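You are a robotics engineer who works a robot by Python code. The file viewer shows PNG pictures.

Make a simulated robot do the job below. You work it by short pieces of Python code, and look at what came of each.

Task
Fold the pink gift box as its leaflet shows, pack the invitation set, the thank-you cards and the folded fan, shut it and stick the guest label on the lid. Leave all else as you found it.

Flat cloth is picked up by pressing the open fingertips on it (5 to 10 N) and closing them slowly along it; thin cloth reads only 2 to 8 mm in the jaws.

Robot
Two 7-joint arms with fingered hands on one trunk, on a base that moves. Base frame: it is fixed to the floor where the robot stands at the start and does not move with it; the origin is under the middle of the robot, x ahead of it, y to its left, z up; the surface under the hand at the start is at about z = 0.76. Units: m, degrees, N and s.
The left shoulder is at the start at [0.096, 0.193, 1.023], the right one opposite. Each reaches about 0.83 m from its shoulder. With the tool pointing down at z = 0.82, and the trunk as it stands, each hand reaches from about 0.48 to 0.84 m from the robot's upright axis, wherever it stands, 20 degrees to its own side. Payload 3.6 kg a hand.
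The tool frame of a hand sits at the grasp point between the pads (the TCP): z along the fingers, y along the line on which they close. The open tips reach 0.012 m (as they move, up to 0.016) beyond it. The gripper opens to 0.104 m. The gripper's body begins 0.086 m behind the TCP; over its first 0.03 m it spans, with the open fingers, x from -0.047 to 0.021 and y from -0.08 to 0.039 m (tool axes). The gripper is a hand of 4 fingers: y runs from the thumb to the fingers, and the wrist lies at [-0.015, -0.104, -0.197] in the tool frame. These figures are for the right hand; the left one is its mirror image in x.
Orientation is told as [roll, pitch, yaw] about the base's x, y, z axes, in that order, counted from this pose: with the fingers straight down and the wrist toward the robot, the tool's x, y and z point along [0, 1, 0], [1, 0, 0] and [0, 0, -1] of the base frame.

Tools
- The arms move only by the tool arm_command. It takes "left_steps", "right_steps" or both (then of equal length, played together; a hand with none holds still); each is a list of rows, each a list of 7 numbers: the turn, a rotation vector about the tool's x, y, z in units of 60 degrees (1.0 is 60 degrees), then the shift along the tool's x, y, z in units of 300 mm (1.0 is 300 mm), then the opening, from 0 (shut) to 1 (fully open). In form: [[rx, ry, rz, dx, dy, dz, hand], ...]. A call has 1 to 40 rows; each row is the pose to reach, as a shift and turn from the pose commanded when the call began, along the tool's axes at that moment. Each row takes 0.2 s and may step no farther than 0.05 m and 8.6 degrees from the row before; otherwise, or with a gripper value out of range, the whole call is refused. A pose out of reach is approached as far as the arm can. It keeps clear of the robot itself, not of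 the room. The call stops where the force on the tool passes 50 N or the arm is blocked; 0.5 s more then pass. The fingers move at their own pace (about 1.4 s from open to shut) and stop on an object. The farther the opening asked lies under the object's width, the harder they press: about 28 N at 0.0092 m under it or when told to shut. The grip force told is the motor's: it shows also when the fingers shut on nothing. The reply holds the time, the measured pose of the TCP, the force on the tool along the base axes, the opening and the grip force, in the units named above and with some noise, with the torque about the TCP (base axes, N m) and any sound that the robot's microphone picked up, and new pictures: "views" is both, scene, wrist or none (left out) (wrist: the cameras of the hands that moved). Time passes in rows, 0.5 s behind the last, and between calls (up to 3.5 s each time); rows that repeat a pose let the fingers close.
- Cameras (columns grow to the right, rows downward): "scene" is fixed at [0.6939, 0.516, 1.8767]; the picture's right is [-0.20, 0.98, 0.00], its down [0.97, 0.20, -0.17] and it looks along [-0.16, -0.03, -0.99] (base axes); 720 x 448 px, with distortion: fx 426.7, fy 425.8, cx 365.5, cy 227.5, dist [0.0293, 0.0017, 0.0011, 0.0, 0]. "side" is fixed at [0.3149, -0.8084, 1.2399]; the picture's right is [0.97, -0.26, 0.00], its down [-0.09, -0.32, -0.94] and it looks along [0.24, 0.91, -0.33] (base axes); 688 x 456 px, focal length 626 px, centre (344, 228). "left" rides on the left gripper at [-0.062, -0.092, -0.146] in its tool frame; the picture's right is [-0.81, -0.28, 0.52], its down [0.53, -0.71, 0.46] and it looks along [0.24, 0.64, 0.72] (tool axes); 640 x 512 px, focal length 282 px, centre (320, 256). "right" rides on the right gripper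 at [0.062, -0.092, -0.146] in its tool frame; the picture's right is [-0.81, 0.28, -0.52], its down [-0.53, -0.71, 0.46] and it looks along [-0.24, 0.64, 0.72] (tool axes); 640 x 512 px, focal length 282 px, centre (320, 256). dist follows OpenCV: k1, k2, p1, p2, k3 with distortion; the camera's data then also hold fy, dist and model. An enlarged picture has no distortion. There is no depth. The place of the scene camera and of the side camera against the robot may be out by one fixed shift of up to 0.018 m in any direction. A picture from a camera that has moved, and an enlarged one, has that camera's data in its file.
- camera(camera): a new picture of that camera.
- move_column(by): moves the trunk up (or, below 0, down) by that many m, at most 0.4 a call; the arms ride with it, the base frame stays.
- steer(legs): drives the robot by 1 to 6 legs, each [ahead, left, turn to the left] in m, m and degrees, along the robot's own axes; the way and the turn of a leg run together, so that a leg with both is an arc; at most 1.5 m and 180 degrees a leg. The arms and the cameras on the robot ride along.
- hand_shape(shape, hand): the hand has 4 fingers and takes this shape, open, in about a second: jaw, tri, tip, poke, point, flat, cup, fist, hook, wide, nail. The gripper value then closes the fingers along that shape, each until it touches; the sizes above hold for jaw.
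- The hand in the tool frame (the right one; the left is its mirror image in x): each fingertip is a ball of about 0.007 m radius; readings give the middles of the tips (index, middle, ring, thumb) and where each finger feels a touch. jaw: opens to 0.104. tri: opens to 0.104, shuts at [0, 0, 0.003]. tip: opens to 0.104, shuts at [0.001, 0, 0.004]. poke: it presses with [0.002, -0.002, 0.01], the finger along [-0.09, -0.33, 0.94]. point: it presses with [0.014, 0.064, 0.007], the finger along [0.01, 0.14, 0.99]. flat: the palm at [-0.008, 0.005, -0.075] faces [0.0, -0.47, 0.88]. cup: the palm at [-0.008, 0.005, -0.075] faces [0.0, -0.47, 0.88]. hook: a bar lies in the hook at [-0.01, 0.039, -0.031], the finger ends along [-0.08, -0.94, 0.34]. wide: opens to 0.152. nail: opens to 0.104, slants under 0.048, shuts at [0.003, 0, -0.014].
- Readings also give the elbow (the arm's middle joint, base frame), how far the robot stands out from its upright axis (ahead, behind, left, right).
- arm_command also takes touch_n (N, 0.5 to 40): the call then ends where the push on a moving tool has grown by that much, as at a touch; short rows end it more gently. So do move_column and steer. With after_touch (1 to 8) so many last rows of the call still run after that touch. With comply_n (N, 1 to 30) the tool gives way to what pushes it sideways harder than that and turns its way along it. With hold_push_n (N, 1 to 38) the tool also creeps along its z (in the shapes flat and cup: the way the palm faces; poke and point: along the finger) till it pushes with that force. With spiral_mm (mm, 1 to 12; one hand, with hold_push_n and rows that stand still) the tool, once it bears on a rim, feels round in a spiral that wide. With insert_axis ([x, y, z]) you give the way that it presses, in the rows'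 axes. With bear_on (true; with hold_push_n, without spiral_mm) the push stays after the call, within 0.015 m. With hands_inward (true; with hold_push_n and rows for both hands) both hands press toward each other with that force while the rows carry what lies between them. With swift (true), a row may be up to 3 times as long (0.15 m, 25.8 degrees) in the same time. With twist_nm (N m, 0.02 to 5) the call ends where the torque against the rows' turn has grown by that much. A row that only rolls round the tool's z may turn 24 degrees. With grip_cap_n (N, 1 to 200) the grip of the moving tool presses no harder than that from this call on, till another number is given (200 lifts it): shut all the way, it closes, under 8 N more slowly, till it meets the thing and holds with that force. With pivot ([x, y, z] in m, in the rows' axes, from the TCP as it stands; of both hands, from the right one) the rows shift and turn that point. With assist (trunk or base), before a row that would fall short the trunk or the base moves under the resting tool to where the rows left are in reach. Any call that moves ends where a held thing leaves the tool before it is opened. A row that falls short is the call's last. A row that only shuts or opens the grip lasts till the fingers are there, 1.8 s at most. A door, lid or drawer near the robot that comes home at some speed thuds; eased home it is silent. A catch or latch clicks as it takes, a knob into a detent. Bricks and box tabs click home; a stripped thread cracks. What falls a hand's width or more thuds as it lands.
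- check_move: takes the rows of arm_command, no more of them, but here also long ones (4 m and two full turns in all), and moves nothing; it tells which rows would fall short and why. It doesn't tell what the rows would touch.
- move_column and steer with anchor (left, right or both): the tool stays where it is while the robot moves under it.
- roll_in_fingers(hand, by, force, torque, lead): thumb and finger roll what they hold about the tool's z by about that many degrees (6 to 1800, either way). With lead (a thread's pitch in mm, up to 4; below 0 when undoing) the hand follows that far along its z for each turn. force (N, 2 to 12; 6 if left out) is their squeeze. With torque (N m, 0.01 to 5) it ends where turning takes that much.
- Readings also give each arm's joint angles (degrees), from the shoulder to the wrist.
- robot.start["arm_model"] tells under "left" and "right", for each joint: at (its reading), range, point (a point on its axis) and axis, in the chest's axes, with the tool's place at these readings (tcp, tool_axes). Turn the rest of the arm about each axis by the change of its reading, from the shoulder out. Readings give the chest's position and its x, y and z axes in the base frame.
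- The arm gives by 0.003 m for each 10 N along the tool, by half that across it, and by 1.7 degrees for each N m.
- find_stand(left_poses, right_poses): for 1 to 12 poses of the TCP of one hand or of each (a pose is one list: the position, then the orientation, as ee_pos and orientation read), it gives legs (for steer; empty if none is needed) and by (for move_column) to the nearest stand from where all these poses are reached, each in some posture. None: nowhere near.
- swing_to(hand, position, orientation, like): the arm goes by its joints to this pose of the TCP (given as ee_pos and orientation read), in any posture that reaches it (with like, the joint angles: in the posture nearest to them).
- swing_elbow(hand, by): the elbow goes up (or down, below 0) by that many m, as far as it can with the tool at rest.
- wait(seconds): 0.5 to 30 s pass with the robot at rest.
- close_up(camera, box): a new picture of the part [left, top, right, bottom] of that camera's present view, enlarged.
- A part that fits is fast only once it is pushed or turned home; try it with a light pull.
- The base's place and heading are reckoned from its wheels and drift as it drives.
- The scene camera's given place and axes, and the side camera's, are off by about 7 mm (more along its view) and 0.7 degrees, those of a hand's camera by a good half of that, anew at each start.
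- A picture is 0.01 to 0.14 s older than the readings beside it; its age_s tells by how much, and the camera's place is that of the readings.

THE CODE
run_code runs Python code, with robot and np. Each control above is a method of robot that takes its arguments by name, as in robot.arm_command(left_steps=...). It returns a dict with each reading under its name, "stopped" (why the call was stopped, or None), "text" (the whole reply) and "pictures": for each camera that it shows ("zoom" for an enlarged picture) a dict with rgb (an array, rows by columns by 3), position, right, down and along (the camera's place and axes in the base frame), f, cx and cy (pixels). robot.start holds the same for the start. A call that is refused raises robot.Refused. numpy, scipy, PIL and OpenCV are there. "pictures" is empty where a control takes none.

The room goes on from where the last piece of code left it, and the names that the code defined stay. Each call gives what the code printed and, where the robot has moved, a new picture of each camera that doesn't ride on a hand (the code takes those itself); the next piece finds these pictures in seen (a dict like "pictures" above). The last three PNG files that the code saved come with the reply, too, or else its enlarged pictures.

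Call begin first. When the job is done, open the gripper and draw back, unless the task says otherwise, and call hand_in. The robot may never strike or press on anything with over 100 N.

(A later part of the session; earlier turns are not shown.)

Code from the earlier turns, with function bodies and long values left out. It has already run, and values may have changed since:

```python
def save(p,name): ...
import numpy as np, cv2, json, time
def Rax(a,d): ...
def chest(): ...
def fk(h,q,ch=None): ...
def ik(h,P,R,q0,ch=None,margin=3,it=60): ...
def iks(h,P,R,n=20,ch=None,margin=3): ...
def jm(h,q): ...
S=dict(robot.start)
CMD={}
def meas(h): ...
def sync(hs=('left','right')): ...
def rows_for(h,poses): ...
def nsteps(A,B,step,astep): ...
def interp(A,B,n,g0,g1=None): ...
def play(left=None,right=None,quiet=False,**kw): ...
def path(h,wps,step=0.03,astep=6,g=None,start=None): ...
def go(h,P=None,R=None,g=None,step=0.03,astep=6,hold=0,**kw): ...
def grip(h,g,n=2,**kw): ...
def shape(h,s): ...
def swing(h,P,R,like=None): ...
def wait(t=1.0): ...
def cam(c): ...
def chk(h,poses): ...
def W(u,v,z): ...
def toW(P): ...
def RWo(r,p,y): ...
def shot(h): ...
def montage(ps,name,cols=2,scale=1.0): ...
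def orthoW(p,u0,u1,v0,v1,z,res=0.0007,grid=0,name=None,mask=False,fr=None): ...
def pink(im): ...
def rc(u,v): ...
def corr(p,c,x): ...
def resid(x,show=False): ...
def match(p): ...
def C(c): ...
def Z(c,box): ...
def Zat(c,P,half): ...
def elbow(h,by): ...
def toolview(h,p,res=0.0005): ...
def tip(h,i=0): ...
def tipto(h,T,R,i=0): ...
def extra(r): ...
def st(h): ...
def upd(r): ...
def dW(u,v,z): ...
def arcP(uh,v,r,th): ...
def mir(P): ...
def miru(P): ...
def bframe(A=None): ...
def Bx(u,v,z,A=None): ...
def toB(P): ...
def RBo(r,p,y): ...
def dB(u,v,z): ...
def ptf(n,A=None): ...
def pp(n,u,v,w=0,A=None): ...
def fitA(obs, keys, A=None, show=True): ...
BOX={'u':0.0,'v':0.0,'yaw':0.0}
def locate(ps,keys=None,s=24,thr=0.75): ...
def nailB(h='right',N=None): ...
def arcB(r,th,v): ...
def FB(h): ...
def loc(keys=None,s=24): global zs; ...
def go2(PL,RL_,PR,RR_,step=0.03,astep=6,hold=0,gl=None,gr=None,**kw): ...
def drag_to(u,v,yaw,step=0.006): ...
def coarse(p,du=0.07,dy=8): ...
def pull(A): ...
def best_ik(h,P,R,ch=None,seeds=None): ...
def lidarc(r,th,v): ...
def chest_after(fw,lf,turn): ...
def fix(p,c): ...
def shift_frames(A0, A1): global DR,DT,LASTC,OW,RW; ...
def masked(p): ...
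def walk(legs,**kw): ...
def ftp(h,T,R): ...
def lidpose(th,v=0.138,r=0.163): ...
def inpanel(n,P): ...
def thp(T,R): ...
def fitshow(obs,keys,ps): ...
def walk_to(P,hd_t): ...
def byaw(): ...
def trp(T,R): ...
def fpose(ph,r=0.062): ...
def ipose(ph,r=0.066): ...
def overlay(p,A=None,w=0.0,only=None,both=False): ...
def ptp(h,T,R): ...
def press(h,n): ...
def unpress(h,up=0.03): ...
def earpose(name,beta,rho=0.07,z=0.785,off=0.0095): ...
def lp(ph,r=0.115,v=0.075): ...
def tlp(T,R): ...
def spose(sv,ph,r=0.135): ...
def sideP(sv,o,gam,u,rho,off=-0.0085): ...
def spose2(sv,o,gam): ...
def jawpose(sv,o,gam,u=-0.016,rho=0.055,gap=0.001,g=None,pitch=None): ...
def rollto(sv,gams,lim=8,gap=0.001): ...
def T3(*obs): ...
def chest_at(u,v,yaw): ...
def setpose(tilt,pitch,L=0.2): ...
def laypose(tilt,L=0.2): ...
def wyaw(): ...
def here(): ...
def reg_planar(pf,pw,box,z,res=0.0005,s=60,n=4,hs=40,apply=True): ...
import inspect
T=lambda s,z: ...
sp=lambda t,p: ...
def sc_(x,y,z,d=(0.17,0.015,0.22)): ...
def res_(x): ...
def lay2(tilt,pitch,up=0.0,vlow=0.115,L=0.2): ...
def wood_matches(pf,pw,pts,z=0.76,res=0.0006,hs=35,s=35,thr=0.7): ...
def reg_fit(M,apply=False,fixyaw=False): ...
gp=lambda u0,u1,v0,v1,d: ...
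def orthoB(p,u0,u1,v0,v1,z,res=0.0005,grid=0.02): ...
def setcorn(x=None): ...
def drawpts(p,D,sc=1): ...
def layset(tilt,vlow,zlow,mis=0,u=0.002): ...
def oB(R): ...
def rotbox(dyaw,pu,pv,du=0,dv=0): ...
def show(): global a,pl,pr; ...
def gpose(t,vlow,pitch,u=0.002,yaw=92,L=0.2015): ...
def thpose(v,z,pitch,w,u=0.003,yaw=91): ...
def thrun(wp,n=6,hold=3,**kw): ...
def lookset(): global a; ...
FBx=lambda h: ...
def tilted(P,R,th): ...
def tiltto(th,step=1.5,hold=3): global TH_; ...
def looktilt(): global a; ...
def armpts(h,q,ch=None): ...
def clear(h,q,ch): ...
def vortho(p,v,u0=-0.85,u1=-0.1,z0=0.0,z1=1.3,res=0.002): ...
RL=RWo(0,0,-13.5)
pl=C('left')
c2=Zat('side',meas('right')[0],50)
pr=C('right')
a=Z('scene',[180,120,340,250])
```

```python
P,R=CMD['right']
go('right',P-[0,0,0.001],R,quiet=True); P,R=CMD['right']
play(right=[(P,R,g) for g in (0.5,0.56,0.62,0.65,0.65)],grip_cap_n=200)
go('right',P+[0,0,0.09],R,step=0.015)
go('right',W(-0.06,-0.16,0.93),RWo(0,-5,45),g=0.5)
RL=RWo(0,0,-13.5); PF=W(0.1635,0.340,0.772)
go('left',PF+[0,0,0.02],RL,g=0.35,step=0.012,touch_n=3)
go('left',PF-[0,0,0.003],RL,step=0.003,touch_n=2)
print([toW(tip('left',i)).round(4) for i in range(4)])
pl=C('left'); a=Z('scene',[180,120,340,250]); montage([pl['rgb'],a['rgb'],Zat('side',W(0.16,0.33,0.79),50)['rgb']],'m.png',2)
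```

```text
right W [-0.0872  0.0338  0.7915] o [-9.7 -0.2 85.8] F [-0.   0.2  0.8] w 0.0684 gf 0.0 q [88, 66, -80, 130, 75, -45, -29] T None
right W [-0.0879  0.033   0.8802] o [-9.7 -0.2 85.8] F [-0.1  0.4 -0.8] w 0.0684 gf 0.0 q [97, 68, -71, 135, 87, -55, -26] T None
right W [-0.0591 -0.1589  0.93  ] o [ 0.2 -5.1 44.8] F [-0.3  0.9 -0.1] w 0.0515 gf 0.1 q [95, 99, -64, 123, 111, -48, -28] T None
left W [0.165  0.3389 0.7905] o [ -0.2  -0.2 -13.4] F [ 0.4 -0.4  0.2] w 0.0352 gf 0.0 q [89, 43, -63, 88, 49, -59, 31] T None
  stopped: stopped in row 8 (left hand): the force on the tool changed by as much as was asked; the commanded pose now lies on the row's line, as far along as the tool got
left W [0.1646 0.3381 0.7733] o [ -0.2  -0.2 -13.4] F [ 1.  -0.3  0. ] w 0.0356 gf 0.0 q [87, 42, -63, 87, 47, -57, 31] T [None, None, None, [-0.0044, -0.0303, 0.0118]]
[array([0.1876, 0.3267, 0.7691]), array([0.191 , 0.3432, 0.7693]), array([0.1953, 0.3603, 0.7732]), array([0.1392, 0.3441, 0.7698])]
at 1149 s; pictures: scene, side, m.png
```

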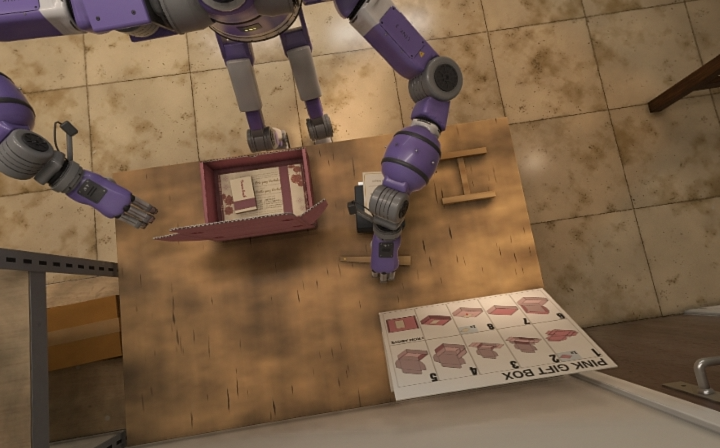

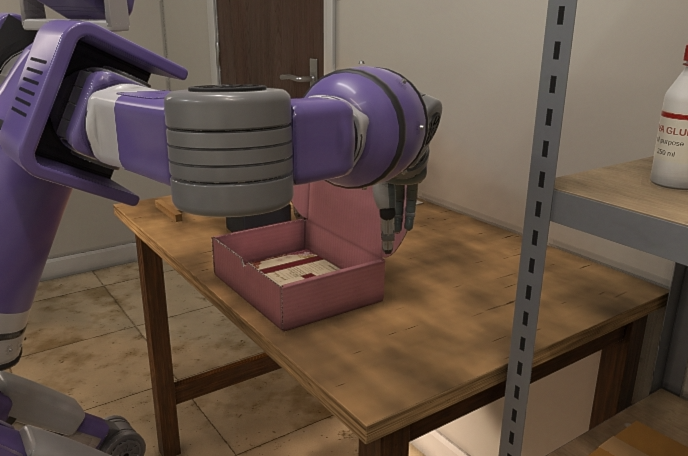

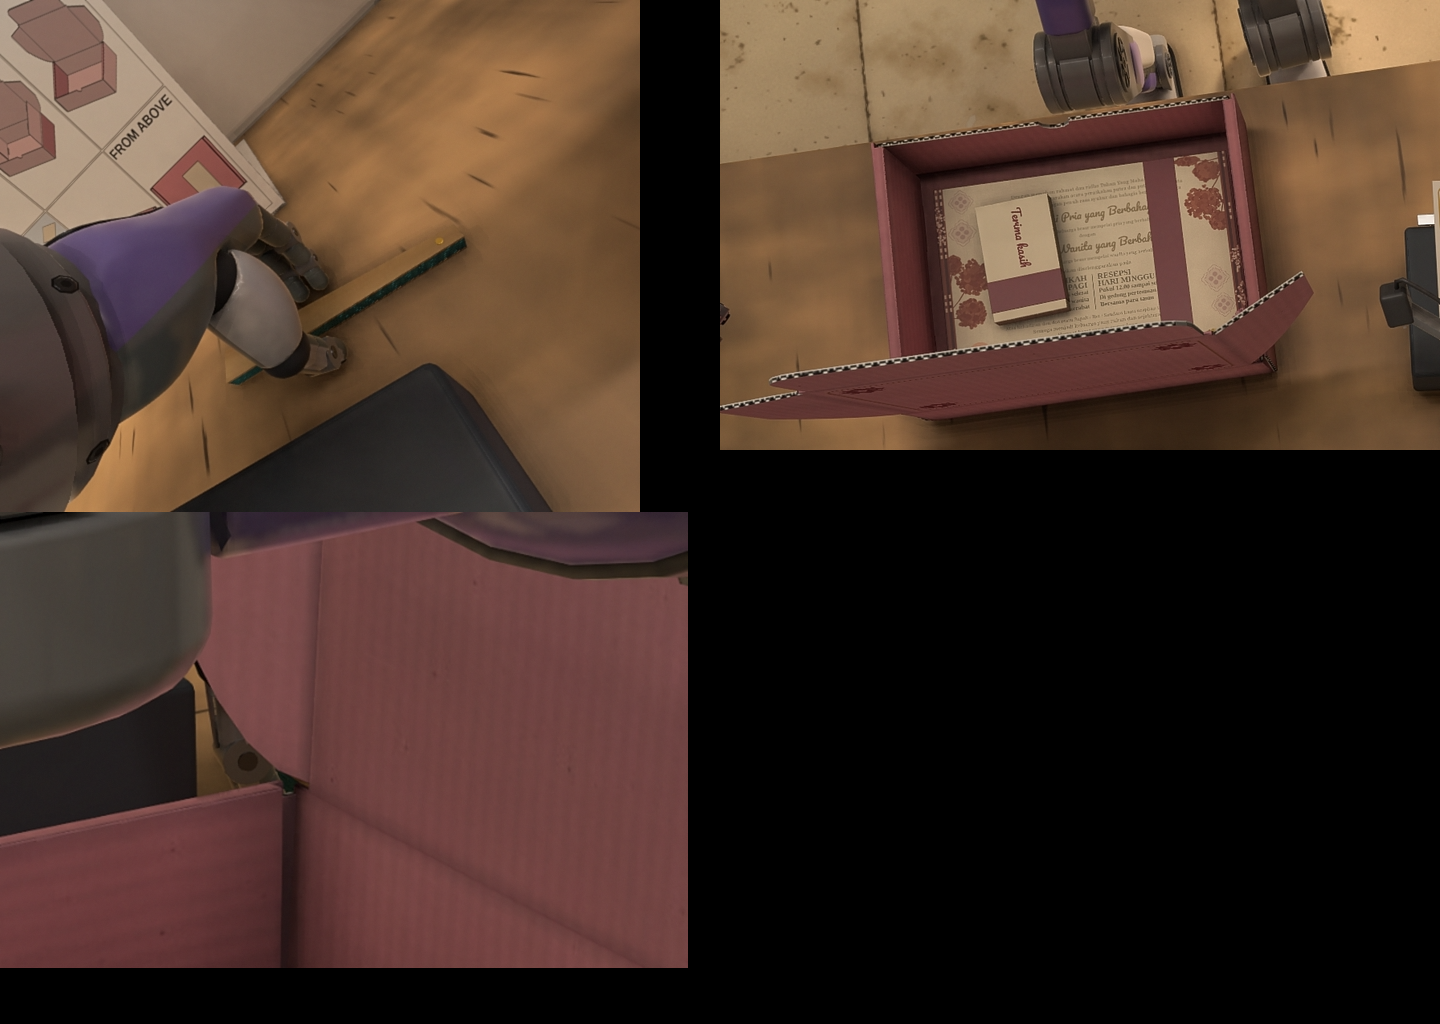

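```python
RL=RWo(-4,-0.3,-13.5); P=CMD['left'][0].copy()
go('left',P+[0,0,0.0004],RL,astep=2,quiet=True); P,R=CMD['left']
play(left=[(P,R,g) for g in (0.3,0.26,0.22,0.18,0.0,0.0,0.0,0.0)],grip_cap_n=10)
print([toW(tip('left',i)).round(4) for i in range(4)])
go('left',P+[0,0,0.025],R,step=0.006,hold=3); print(S['left_mean force'])
pl=C('left'); montage([pl['rgb'],Zat('scene',W(0.16,0.33,0.79),50)['rgb']],'m.png',2)
```

```text
left W [0.1645 0.3378 0.7733] o [ -3.8  -0.1 -13.5] F [-0.3 -0.5  0.7] w 0.0174 gf 9.8 q [86, 43, -62, 86, 51, -55, 29] T [[-0.0061, 0.011, 0.0028], [0.0112, 0.0115, 0.0038], [0.028, 0.0097, -0.0001], [-0.0002, -0.0052, 0.0026]]
[array([0.1783, 0.3289, 0.771 ]), array([0.183 , 0.3445, 0.7701]), array([0.187 , 0.3612, 0.7712]), array([0.1531, 0.3385, 0.7715])]
left W [0.1633 0.3374 0.7969] o [ -3.8  -0.1 -13.5] F [-0.3  0.  -0.8] w 0.0181 gf 10.3 q [88, 44, -61, 88, 53, -58, 29] T [[-0.0062, 0.0109, 0.0034], [0.0107, 0.0101, 0.0037], [0.0277, 0.01, 0.0003], [0.0002, -0.0072, 0.0016]]
[-0.17, -0.08, -0.08]
at 1154 s; pictures: scene, side, m.png
```

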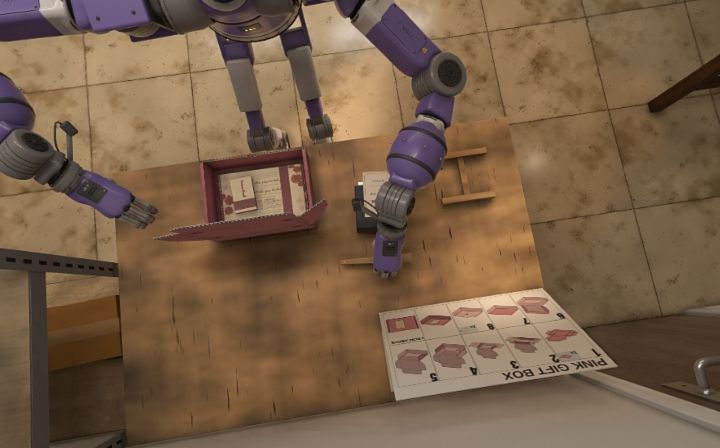

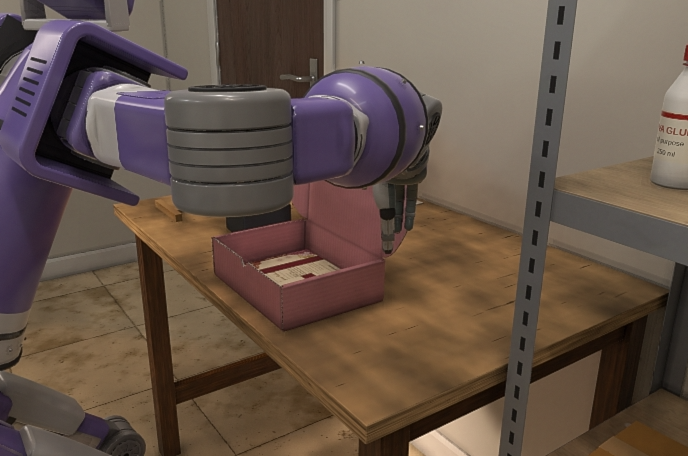

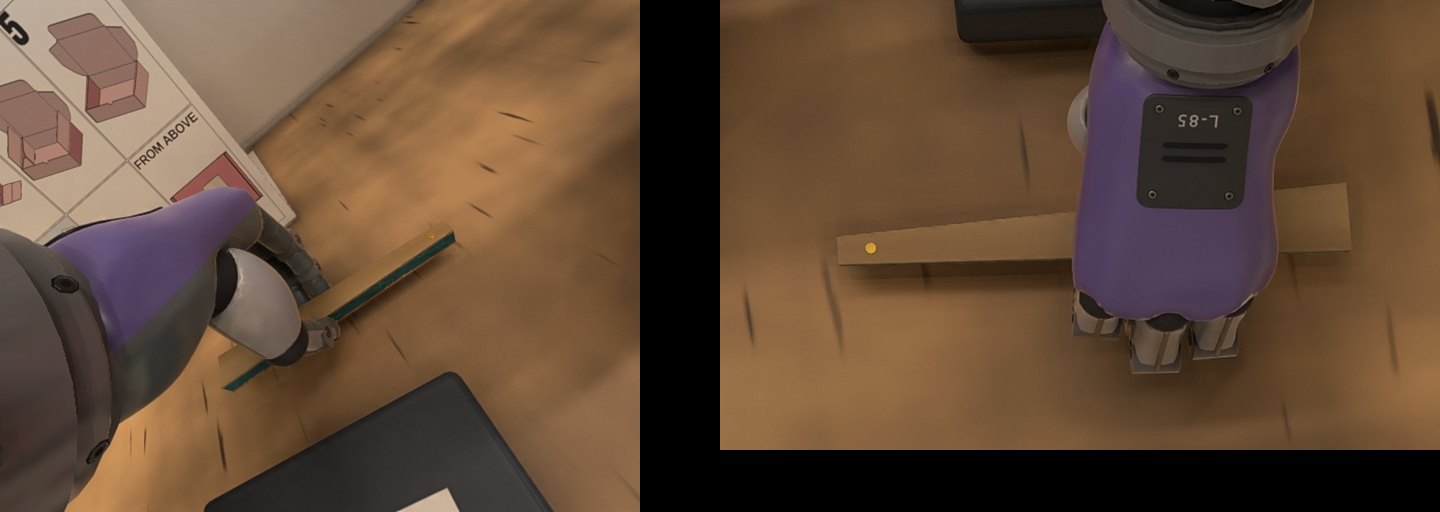

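```python
go('left',W(0.165,0.36,0.90),RWo(-4,0,-12),step=0.012)
go('left',W(0.09,0.41,0.93),RWo(-4,0,-9),step=0.012)
walk_to(W(-0.60,0.12,0),S['robot x, y, heading'][2]-4.0); print(here())
sync(); st('right'); st('left')
pr=C('right'); pl=C('left'); b=Z('scene',[100,150,260,400]); b2=Z('scene',[290,130,470,330])
M1=wood_matches(b,masked(pr),gp(-0.15,0.27,-0.27,-0.12,0.03),thr=0.88); M2=wood_matches(b2,masked(pl),gp(-0.12,0.27,0.2,0.29,0.03),thr=0.88)
print(len(M1),len(M2)); 
for Mx in (M1,M2): print(np.round(np.median(np.array(Mx)[:,2:4],0)*1000,1))
reg_fit(M1+M2)
montage([pl['rgb'],pr['rgb']],'m.png',2)
```

```text
left W [0.1635 0.36   0.8983] o [ -3.8   0.1 -12.1] F [ 0.2  0.5 -0.8] w 0.0181 gf 10.0 q [98, 48, -57, 92, 60, -70, 28] T [[-0.0058, 0.0102, 0.0026], [0.0111, 0.01, 0.0033], [0.0274, 0.0095, 0.0007], [-0.0001, -0.007, 0.0025]]
left W [0.0893 0.4098 0.9276] o [-4.1  0.  -9.4] F [-0.4  0.1 -1.1] w 0.0172 gf 9.3 q [93, 64, -52, 110, 66, -72, 33] T [[-0.0065, 0.0115, 0.0029], [0.0113, 0.0101, 0.0038], [0.027, 0.0102, -0.0001], [0.0001, -0.0071, 0.0016]]
[-0.0195, 0.0282, 19.9] None 
(array([-0.597,  0.122,  0.   ]), np.float64(-4.2))
right W [-0.2107 -0.2212  0.9287] o [ 0.2 -5.  40.9] F [ 0.6 -0.6 -0.4] w 0.0515 gf 0.0 q [95, 99, -64, 123, 111, -48, -28] T None
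left W [-0.0237  0.3387  0.9291] o [ -4.1   0.1 -12.8] F [ 0.  -0.2 -0.4] w 0.0146 gf 10.3 q [93, 64, -52, 110, 66, -72, 34] T [[-0.0056, 0.011, 0.004], [0.0108, 0.0102, 0.0041], [0.0279, 0.0094, 0.0004], [-0.0002, -0.007, 0.0023]]
9 17
[-0.2  2.5]
[-0.3  0.7]
shift [-0.21  1.58 -0.12] [0.3 0.9 0.9 0.9 1.  0.5 1.3 1.1 0.8 1.  0.4 0.4 1.1 1.3 1.6 8.9 1.1 0.7 0.7 0.6 1.  1.1 1.1 0.1 1.2 0.9]
at 1160 s; pictures: scene, side, m.png
```

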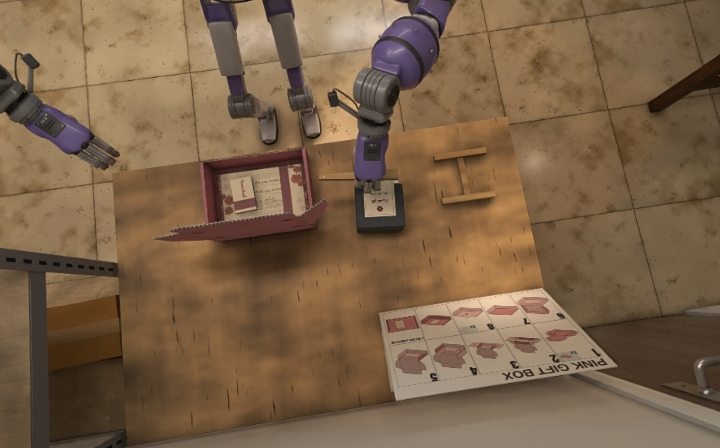

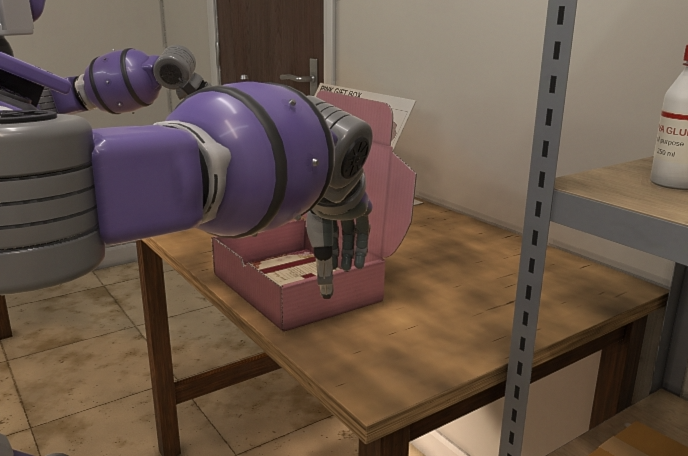

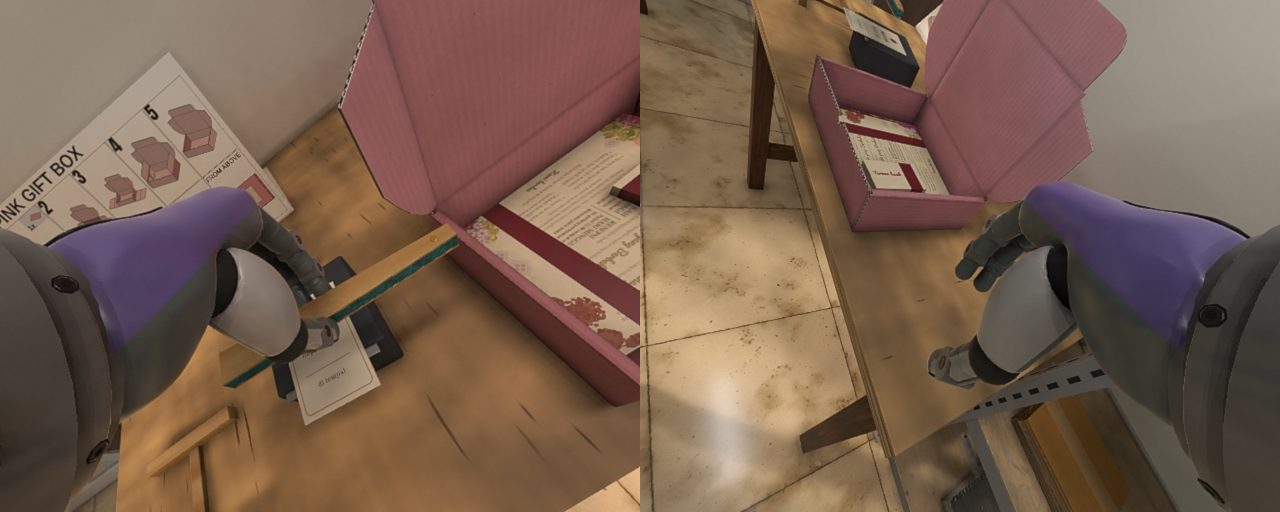

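```python
reg_fit(M1+M2,apply=True)
a=Z('scene',[180,120,340,250]); i1=orthoB(a,-0.13,0.13,-0.17,0.17,0.787,res=0.0005)
RF=RBo(-4,-5,-4.3)
play(left=path('left',[(W(-0.07,0.32,0.90),RF),(Bx(0.0,0.12,0.89),RF),(Bx(0.03,0.007,0.88),RF)],step=0.015))
pl=C('left'); a=Z('scene',[180,120,340,250])
montage([i1,orthoB(masked(pl),-0.13,0.13,-0.17,0.17,0.879,res=0.0005),pl['rgb'],a['rgb']],'m.png',2)
```

```text
shift [-0.21  1.58 -0.12] [0.3 0.9 0.9 0.9 1.  0.5 1.3 1.1 0.8 1.  0.4 0.4 1.1 1.3 1.6 8.9 1.1 0.7 0.7 0.6 1.  1.1 1.1 0.1 1.2 0.9]
frame shift mm [-0.2  1.6  0. ] deg -0.12
left W [-0.0307  0.0829  0.8789] o [-3.8 -5.2 -8.8] F [-1.2 -0.1  0.1] w 0.0147 gf 10.1 q [94, 25, -65, 108, 31, -88, 65] T [[-0.0061, 0.0114, 0.0043], [0.0101, 0.0099, 0.0042], [0.0273, 0.0106, 0.0001], [-0.0012, -0.0068, 0.003]]
at 1165 s; pictures: scene, side, m.png
```

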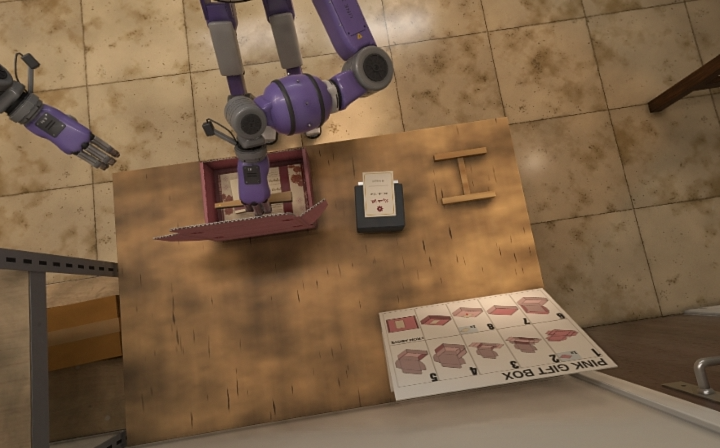

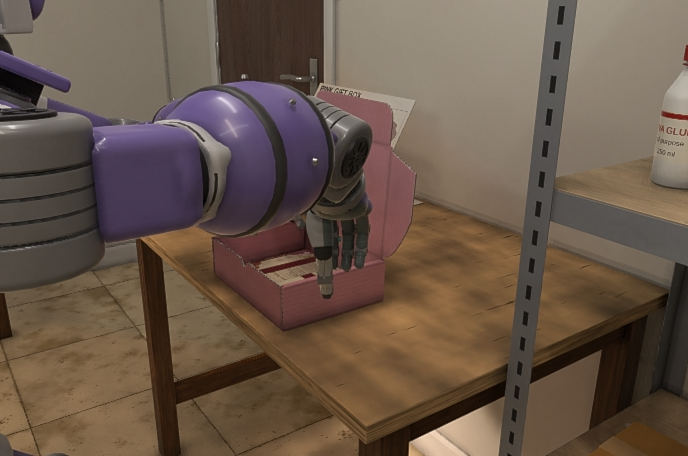

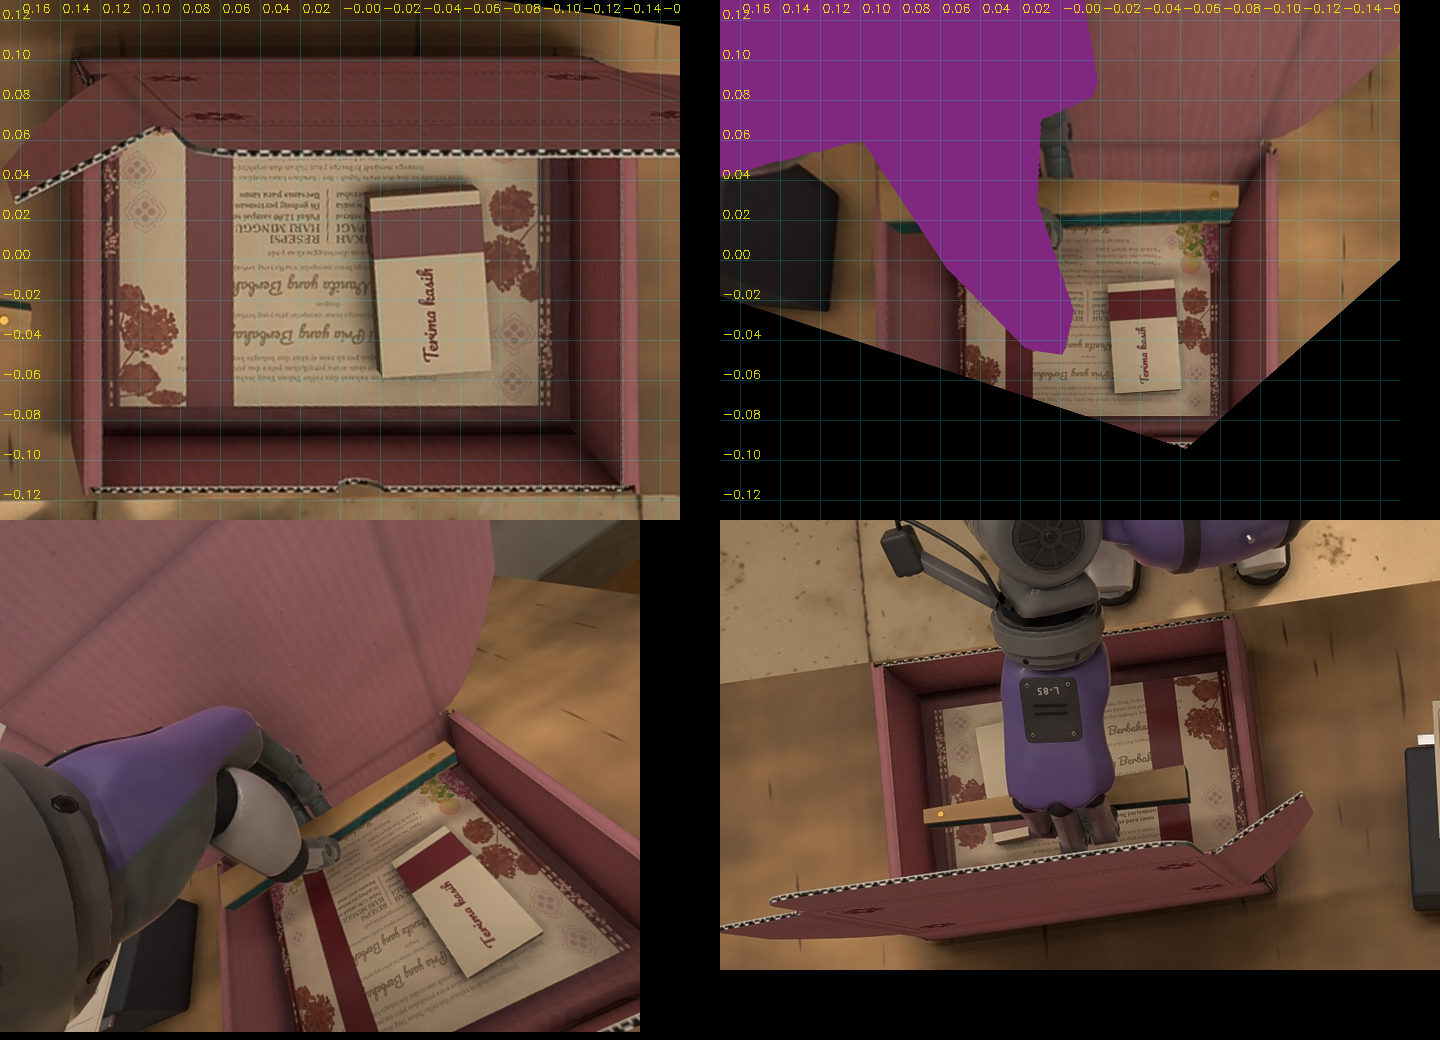

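```python
RF=RBo(-4,-4,-4.3)
go('left',Bx(0.052,0.007,0.85),RF,step=0.012)
go('left',Bx(0.054,0.007,0.805),RF,step=0.008,touch_n=2)
go('left',Bx(0.054,0.007,0.785),RF,step=0.003,touch_n=1.5)
print([toB(tip('left',i)).round(4) for i in range(4)])
P,R=CMD['left']
play(left=[(P+[0,0,0.001],R,g) for g in (0.16,0.22,0.28,0.28,0.28)],grip_cap_n=200)
go('left',P+dB(-0.001,0,0.025),R,step=0.006,touch_n=3)
go('left',Bx(0.0,0.05,0.90),RBo(0,-5,-15),step=0.02)
pl=C('left'); save(pl,'m.png')
```

```text
left W [-0.0112  0.0811  0.8467] o [-3.9 -4.2 -8.7] F [-0.6 -0.2  0. ] w 0.015 gf 10.3 q [93, 24, -67, 101, 30, -82, 63] T [[-0.0053, 0.011, 0.0043], [0.0115, 0.0095, 0.0024], [0.0287, 0.01, 0.0001], [0.0002, -0.007, 0.0037]]
  stopped: stopped in row 5 (left hand): the force on the tool changed by as much as was asked; the commanded pose now lies on the row's line, as far along as the tool got
left W [-0.0091  0.0816  0.8224] o [-3.9 -4.1 -8.7] F [ 0.   0.1 -0.9] w 0.015 gf 9.4 q [90, 24, -68, 100, 28, -79, 64] T [[-0.0064, 0.0109, 0.0044], [0.011, 0.0103, 0.0031], [0.0278, 0.0103, 0.0002], [-0.0004, -0.0068, 0.0036]]
  stopped: stopped in row 2 (left hand): the force on the tool changed by as much as was asked; the commanded pose now lies on the row's line, as far along as the tool got
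left W [-0.009   0.0806  0.8195] o [-4.  -4.2 -8.8] F [ 0.3  0.1 -0.2] w 0.0135 gf 10.4 q [90, 24, -68, 99, 28, -79, 63] T [[-0.0062, 0.0094, 0.0042], [0.01, 0.01, 0.0046], [0.0274, 0.0092, 0.0007], [0.0009, -0.0064, 0.0027]]
[array([ 0.0679, -0.0021,  0.8166]), array([0.0696, 0.0159, 0.8157]), array([0.072 , 0.0324, 0.8182]), array([0.0407, 0.0072, 0.815 ])]
left W [-0.0098  0.0815  0.8212] o [-3.9 -4.3 -8.7] F [-1.6 -0.4 -0.5] w 0.0301 gf 0.0 q [90, 24, -68, 100, 28, -79, 63] T [None, [0.0115, 0.0585, -0.0319], None, None]
left W [-0.0096  0.0823  0.8451] o [-4.  -4.3 -8.8] F [ 0.6 -0.3  0.5] w 0.0274 gf 0.0 q [92, 24, -66, 101, 30, -82, 63] T None
left W [-0.0576  0.1285  0.9009] o [  0.2  -5.  -19.6] F [-0.5  0.6  0.2] w 0.0274 gf 0.1 q [95, 36, -63, 118, 40, -86, 55] T None
at 1173 s; pictures: scene, side, m.png
```

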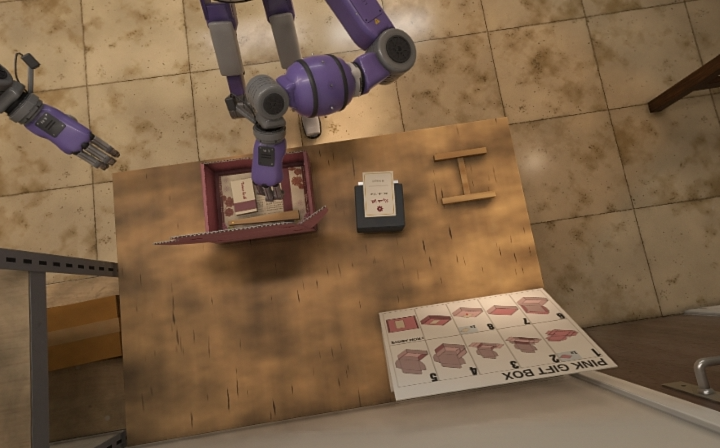

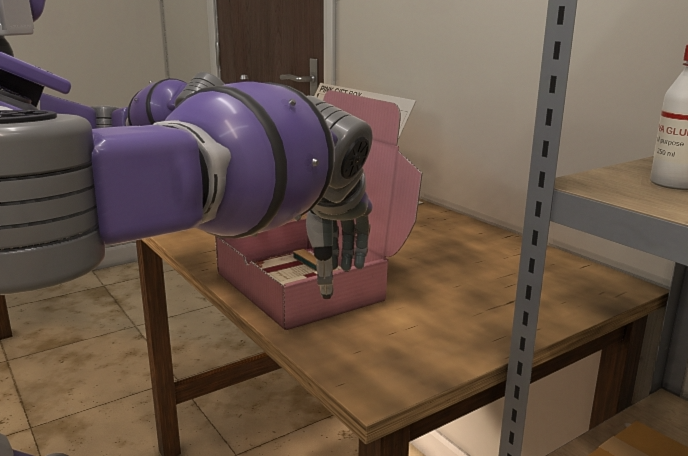

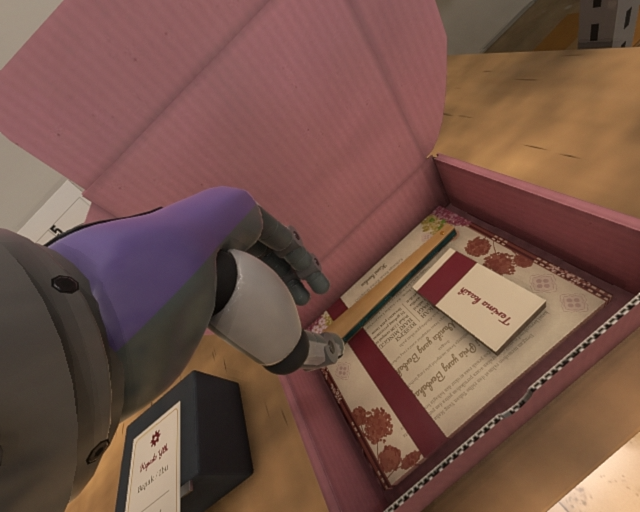

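```python
go('left',Bx(-0.07,0.17,0.94),RBo(0,-10,-50),g=0.4)
go('right',Bx(-0.07,-0.17,0.94),RBo(0,-10,50),g=0.4)
a=Z('scene',[180,120,340,250]); pl=C('left'); pr=C('right')
montage([orthoB(a,-0.13,0.13,-0.17,0.17,0.836,res=0.0005),orthoB(a,-0.13,0.13,-0.17,0.17,0.76,res=0.0005),orthoB(masked(pl),-0.13,0.13,-0.17,0.17,0.836,res=0.0005),orthoB(masked(pr),-0.13,0.13,-0.17,0.17,0.836,res=0.0005),pl['rgb'],pr['rgb']],'m.png',2)
```

```text
left W [-0.1207  0.252   0.9411] o [  0.1 -10.2 -54.4] F [-0.7  0.7 -0.1] w 0.0383 gf 0.2 q [87, 72, -49, 127, 86, -55, 0] T None
right W [-0.1449 -0.0853  0.9412] o [ 0.3 -9.9 45.7] F [-0.2 -0.7 -0.7] w 0.0419 gf 0.2 q [96, 74, -59, 126, 88, -52, 0] T None
at 1177 s; pictures: scene, side, m.png
```

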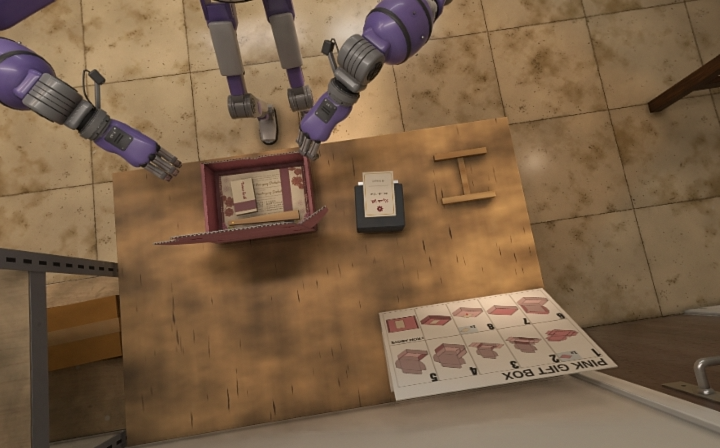

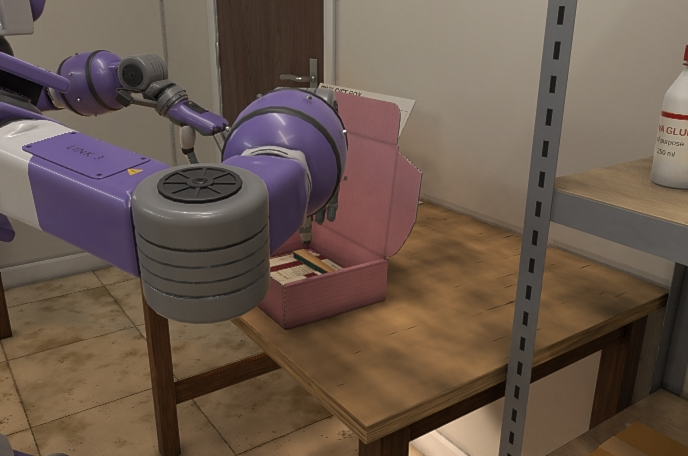

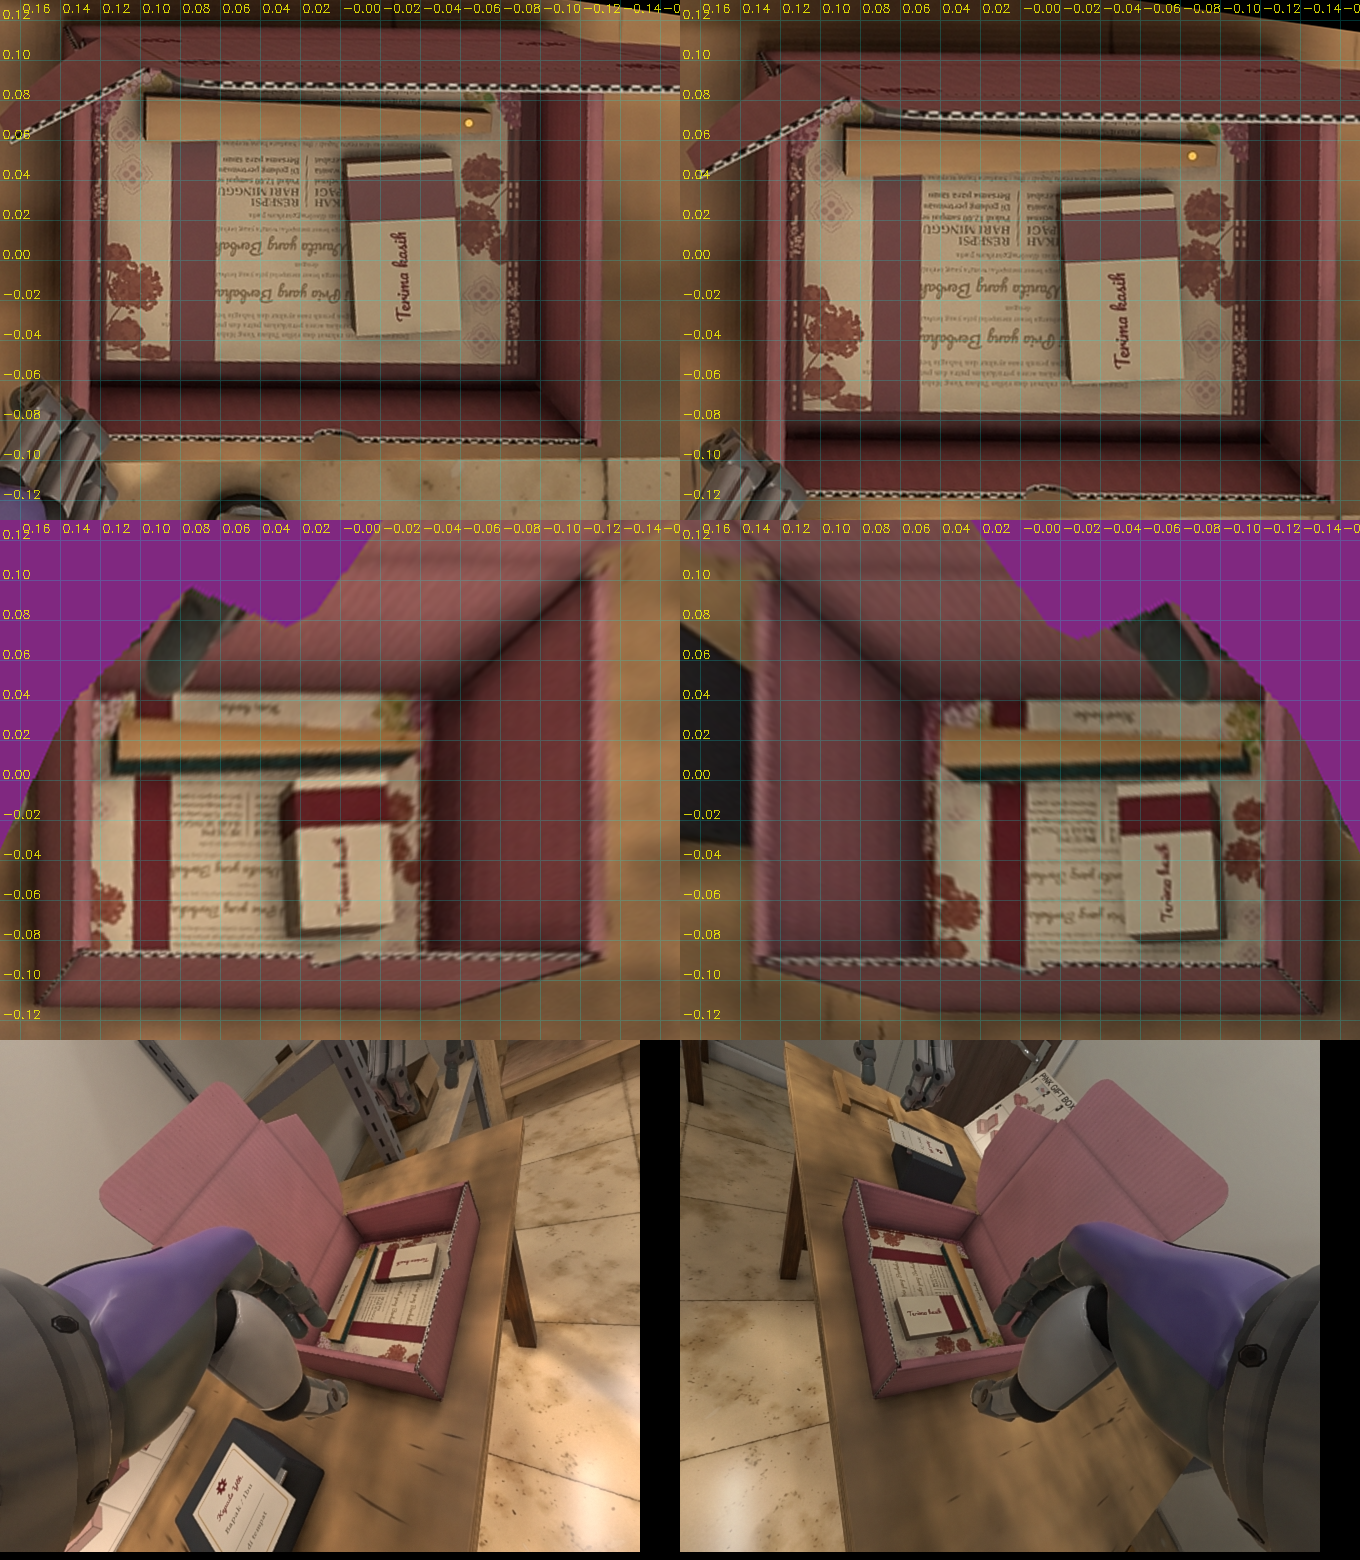

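```python
rotbox(-0.6,0,0,0.0068,0.001)
print(BOX); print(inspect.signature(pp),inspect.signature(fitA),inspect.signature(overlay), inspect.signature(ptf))
for nm,uvw in [('lid',(0,0,0)),('lid',(0.19,0,0)),('lid',(0.19,0.12,0)),('tuck',(0.067,0,0)),('fR',(0.064,0,0)),('fL',(0.064,0,0)),('fR',(0,0.05,0))]:
    try: print(nm,uvw,toB(pp(nm,*uvw)).round(4))
    except Exception as e: print(nm,e)
a=Z('scene',[140,130,350,270]); s2=Z('side',[280,70,450,300])
montage([overlay(a),overlay(s2),overlay(pl),overlay(pr)],'m.png',2)
```

```text
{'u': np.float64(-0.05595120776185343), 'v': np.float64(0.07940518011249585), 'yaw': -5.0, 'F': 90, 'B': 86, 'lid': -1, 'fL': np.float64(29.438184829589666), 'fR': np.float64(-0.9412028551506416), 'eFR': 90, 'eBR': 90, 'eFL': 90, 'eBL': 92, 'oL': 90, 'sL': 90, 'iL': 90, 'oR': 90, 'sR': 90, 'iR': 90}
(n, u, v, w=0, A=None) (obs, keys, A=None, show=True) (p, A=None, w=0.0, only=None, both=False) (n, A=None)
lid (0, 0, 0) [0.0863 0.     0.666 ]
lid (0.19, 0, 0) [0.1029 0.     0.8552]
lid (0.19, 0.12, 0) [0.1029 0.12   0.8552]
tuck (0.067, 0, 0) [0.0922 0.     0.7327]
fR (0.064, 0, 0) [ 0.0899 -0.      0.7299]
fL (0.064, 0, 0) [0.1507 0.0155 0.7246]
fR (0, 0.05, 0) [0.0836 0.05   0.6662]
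at 1177 s; pictures: m.png
```

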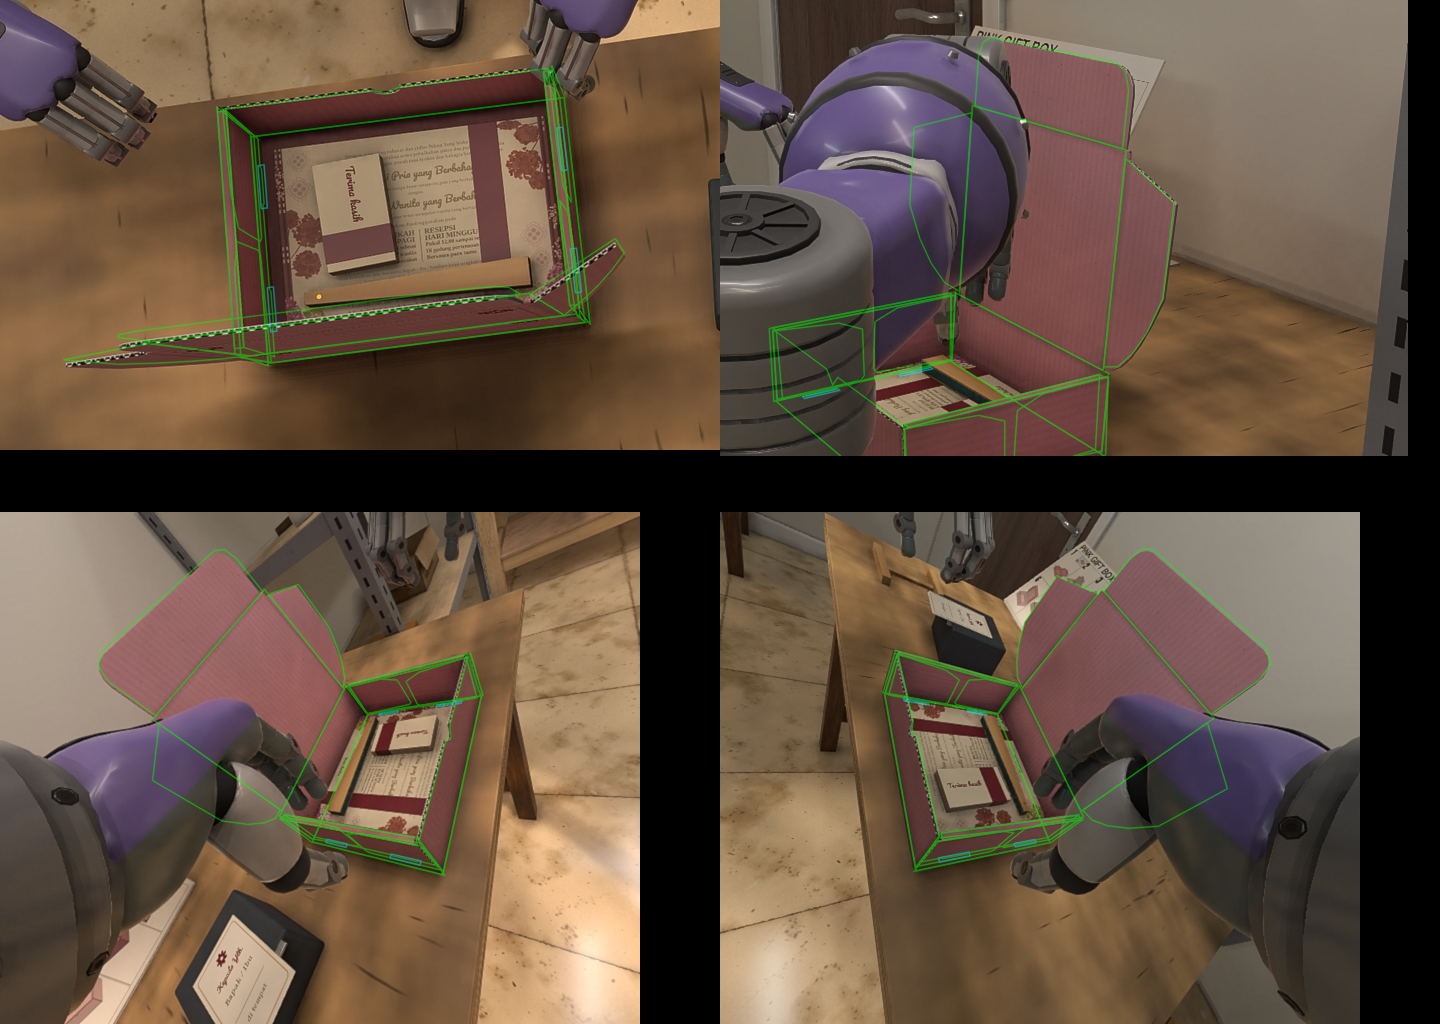

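```python
BOX['lid']=-1.8
def lidfr(A=None):
    o=pp('lid',0.1706,0,0,A); sdir=(pp('lid',0.2706,0,0,A)-o)/0.1; vdir=(pp('lid',0.1706,0.1,0,A)-o)/0.1
    return o,sdir,vdir,np.cross(vdir,sdir)   # hinge, along the lid, left, outward normal
o_,s_,v_,n_=lidfr(); print(toB(o_),RBo(0,0,0).T@n_,n_@dB(1,0,0))
def flappt(sg,f,s,r,off=0.0085,A=None):
    o,sd_,vd,n=lidfr(A); f=np.radians(f)
    return o+sd_*s+vd*sg*0.12+r*(vd*sg*np.cos(f)-n*np.sin(f))+off*(n*np.cos(f)+vd*sg*np.sin(f))
def idx(h,w): return np.array([0.006*(1 if h=='right' else -1),w/2+0.0075,0.0035])
def thb(w): return np.array([0,-(w/2+0.008),0.003])
def flappose(h,f,s=0.074,r=0.049,off=0.0085,w=0.085,roll=50):
    sg=-1 if h=='right' else 1
    R=RBo(-sg*roll,0,sg*f*0.1); return flappt(sg,f,s,r,off)-R@idx(h,w),R
for h in ('right','left'):
    q=[100,50,-60,110,70,-60,20]
    for f in (-15,0,45,90):
        P,R=flappose(h,f); q,e=ik(h,P,R,q); print(h,f,toB(P).round(3),np.round(q),round(e,4),clear(h,q,None)[0] if h=='right' else '', toW(armpts(h,q)[3]).round(2))
print((np.stack([dB(1,0,0),dB(0,1,0),dB(0,0,1)])@flappose('right',0)[1]).round(2))
```

```text
[0.1012 0.     0.8359] [-0.      0.9949  0.1011] 0.9948807088288114
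right -15 [ 0.08  -0.173  0.905] [ 84.  55. -50.  89.  96. -42.  32.] 0.0 0.131 [-0.38 -0.33  1.  ]
right 0 [ 0.067 -0.176  0.906] [ 82.  58. -51.  94.  93. -40.  36.] 0.0 0.143 [-0.4  -0.34  1.  ]
right 45 [ 0.03  -0.163  0.91 ] [ 80.  65. -53. 108.  78. -34.  58.] 0.0 0.192 [-0.43 -0.36  1.02]
right 90 [ 0.01  -0.127  0.912] [ 78.  64. -53. 118.  55. -38.  83.] 0.0 0.241 [-0.43 -0.36  1.01]
left -15 [0.08  0.173 0.905] [ 85.  53. -50.  86.  98. -44.  28.] 0.0  [-0.31  0.53  1.  ]
left 0 [0.067 0.176 0.906] [ 83.  57. -51.  91.  96. -41.  32.] 0.0  [-0.33  0.54  1.  ]
left 45 [0.03  0.163 0.91 ] [ 81.  64. -54. 106.  83. -34.  52.] 0.0  [-0.35  0.56  1.02]
left 90 [0.01  0.127 0.912] [ 80.  64. -55. 116.  59. -36.  79.] 0.0  [-0.35  0.56  1.01]
[[ 0.    1.    0.  ]
 [ 0.64  0.    0.77]
 [ 0.77  0.   -0.64]]
at 1177 s; pictures: none, as the robot has not moved
```

```python
RLh=RBo(0,0,-70)
go('left',Bx(-0.02,0.04,0.88),RLh,g=0.15)
go('left',Bx(-0.02,0.04,0.80),RLh,touch_n=3)
press('left',12)
P,R=flappose('right',-15)
go('right',Bx(-0.02,-0.22,0.94),RBo(35,0,10),g=0.82)
go('right',P+dB(0,-0.04,0.015),R,step=0.015)
go('right',P,R,step=0.01,touch_n=2)
print([toB(tip('right',i)).round(4) for i in range(4)])
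pr=C('right'); s2=Z('side',[280,70,450,300]); a=Z('scene',[120,130,330,270])
montage([overlay(pr,only=['fR','lid']),s2['rgb'],a['rgb']],'m.png',2)
```

```text
left W [-0.0742  0.1183  0.8795] o [ -0.3   0.4 -75.2] F [ 0.6 -0.1 -0.1] w 0.0162 gf 0.1 q [97, 37, -62, 101, 82, -69, -15] T None
left W [-0.0736  0.1242  0.8009] o [ -0.2   0.2 -75.2] F [-0.4 -0.1 -0.3] w 0.0162 gf 0.0 q [89, 37, -64, 97, 77, -62, -21] T None
  stopped: stopped in row 7 (left hand): the force on the tool changed by as much as was asked; the commanded pose now lies on the row's line, as far along as the tool got
left W [-0.0728  0.1206  0.7883] o [ -0.2   0.1 -75.2] F [-1.6  2.3 12.4] w 0.0141 gf 0.0 q [89, 37, -66, 96, 77, -60, -21] T [[-0.011, 0.0145, 0.0117], None, None, [-0.0029, -0.0202, 0.0119]]
right W [-0.0956 -0.1375  0.9404] o [35.1  0.1  5.2] F [-0.3 -0.1  0.9] w 0.0853 gf 0.1 q [93, 75, -59, 109, 99, -48, 30] T None
right W [ 0.0051 -0.1397  0.9208] o [50.2  0.3 -3.5] F [ 0.5 -0.4 -0.7] w 0.0853 gf 0.0 q [90, 60, -58, 85, 109, -42, 22] T None
right W [ 0.0078 -0.1005  0.9047] o [50.2  0.3 -3.5] F [0.  0.  0.7] w 0.0853 gf 0.0 q [90, 57, -61, 88, 102, -37, 30] T None
[array([ 0.1288, -0.166 ,  0.9062]), array([ 0.1285, -0.1768,  0.8931]), array([ 0.1292, -0.1892,  0.8831]), array([ 0.0278, -0.1729,  0.9028])]
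at 1193 s; pictures: scene, side, m.png
```

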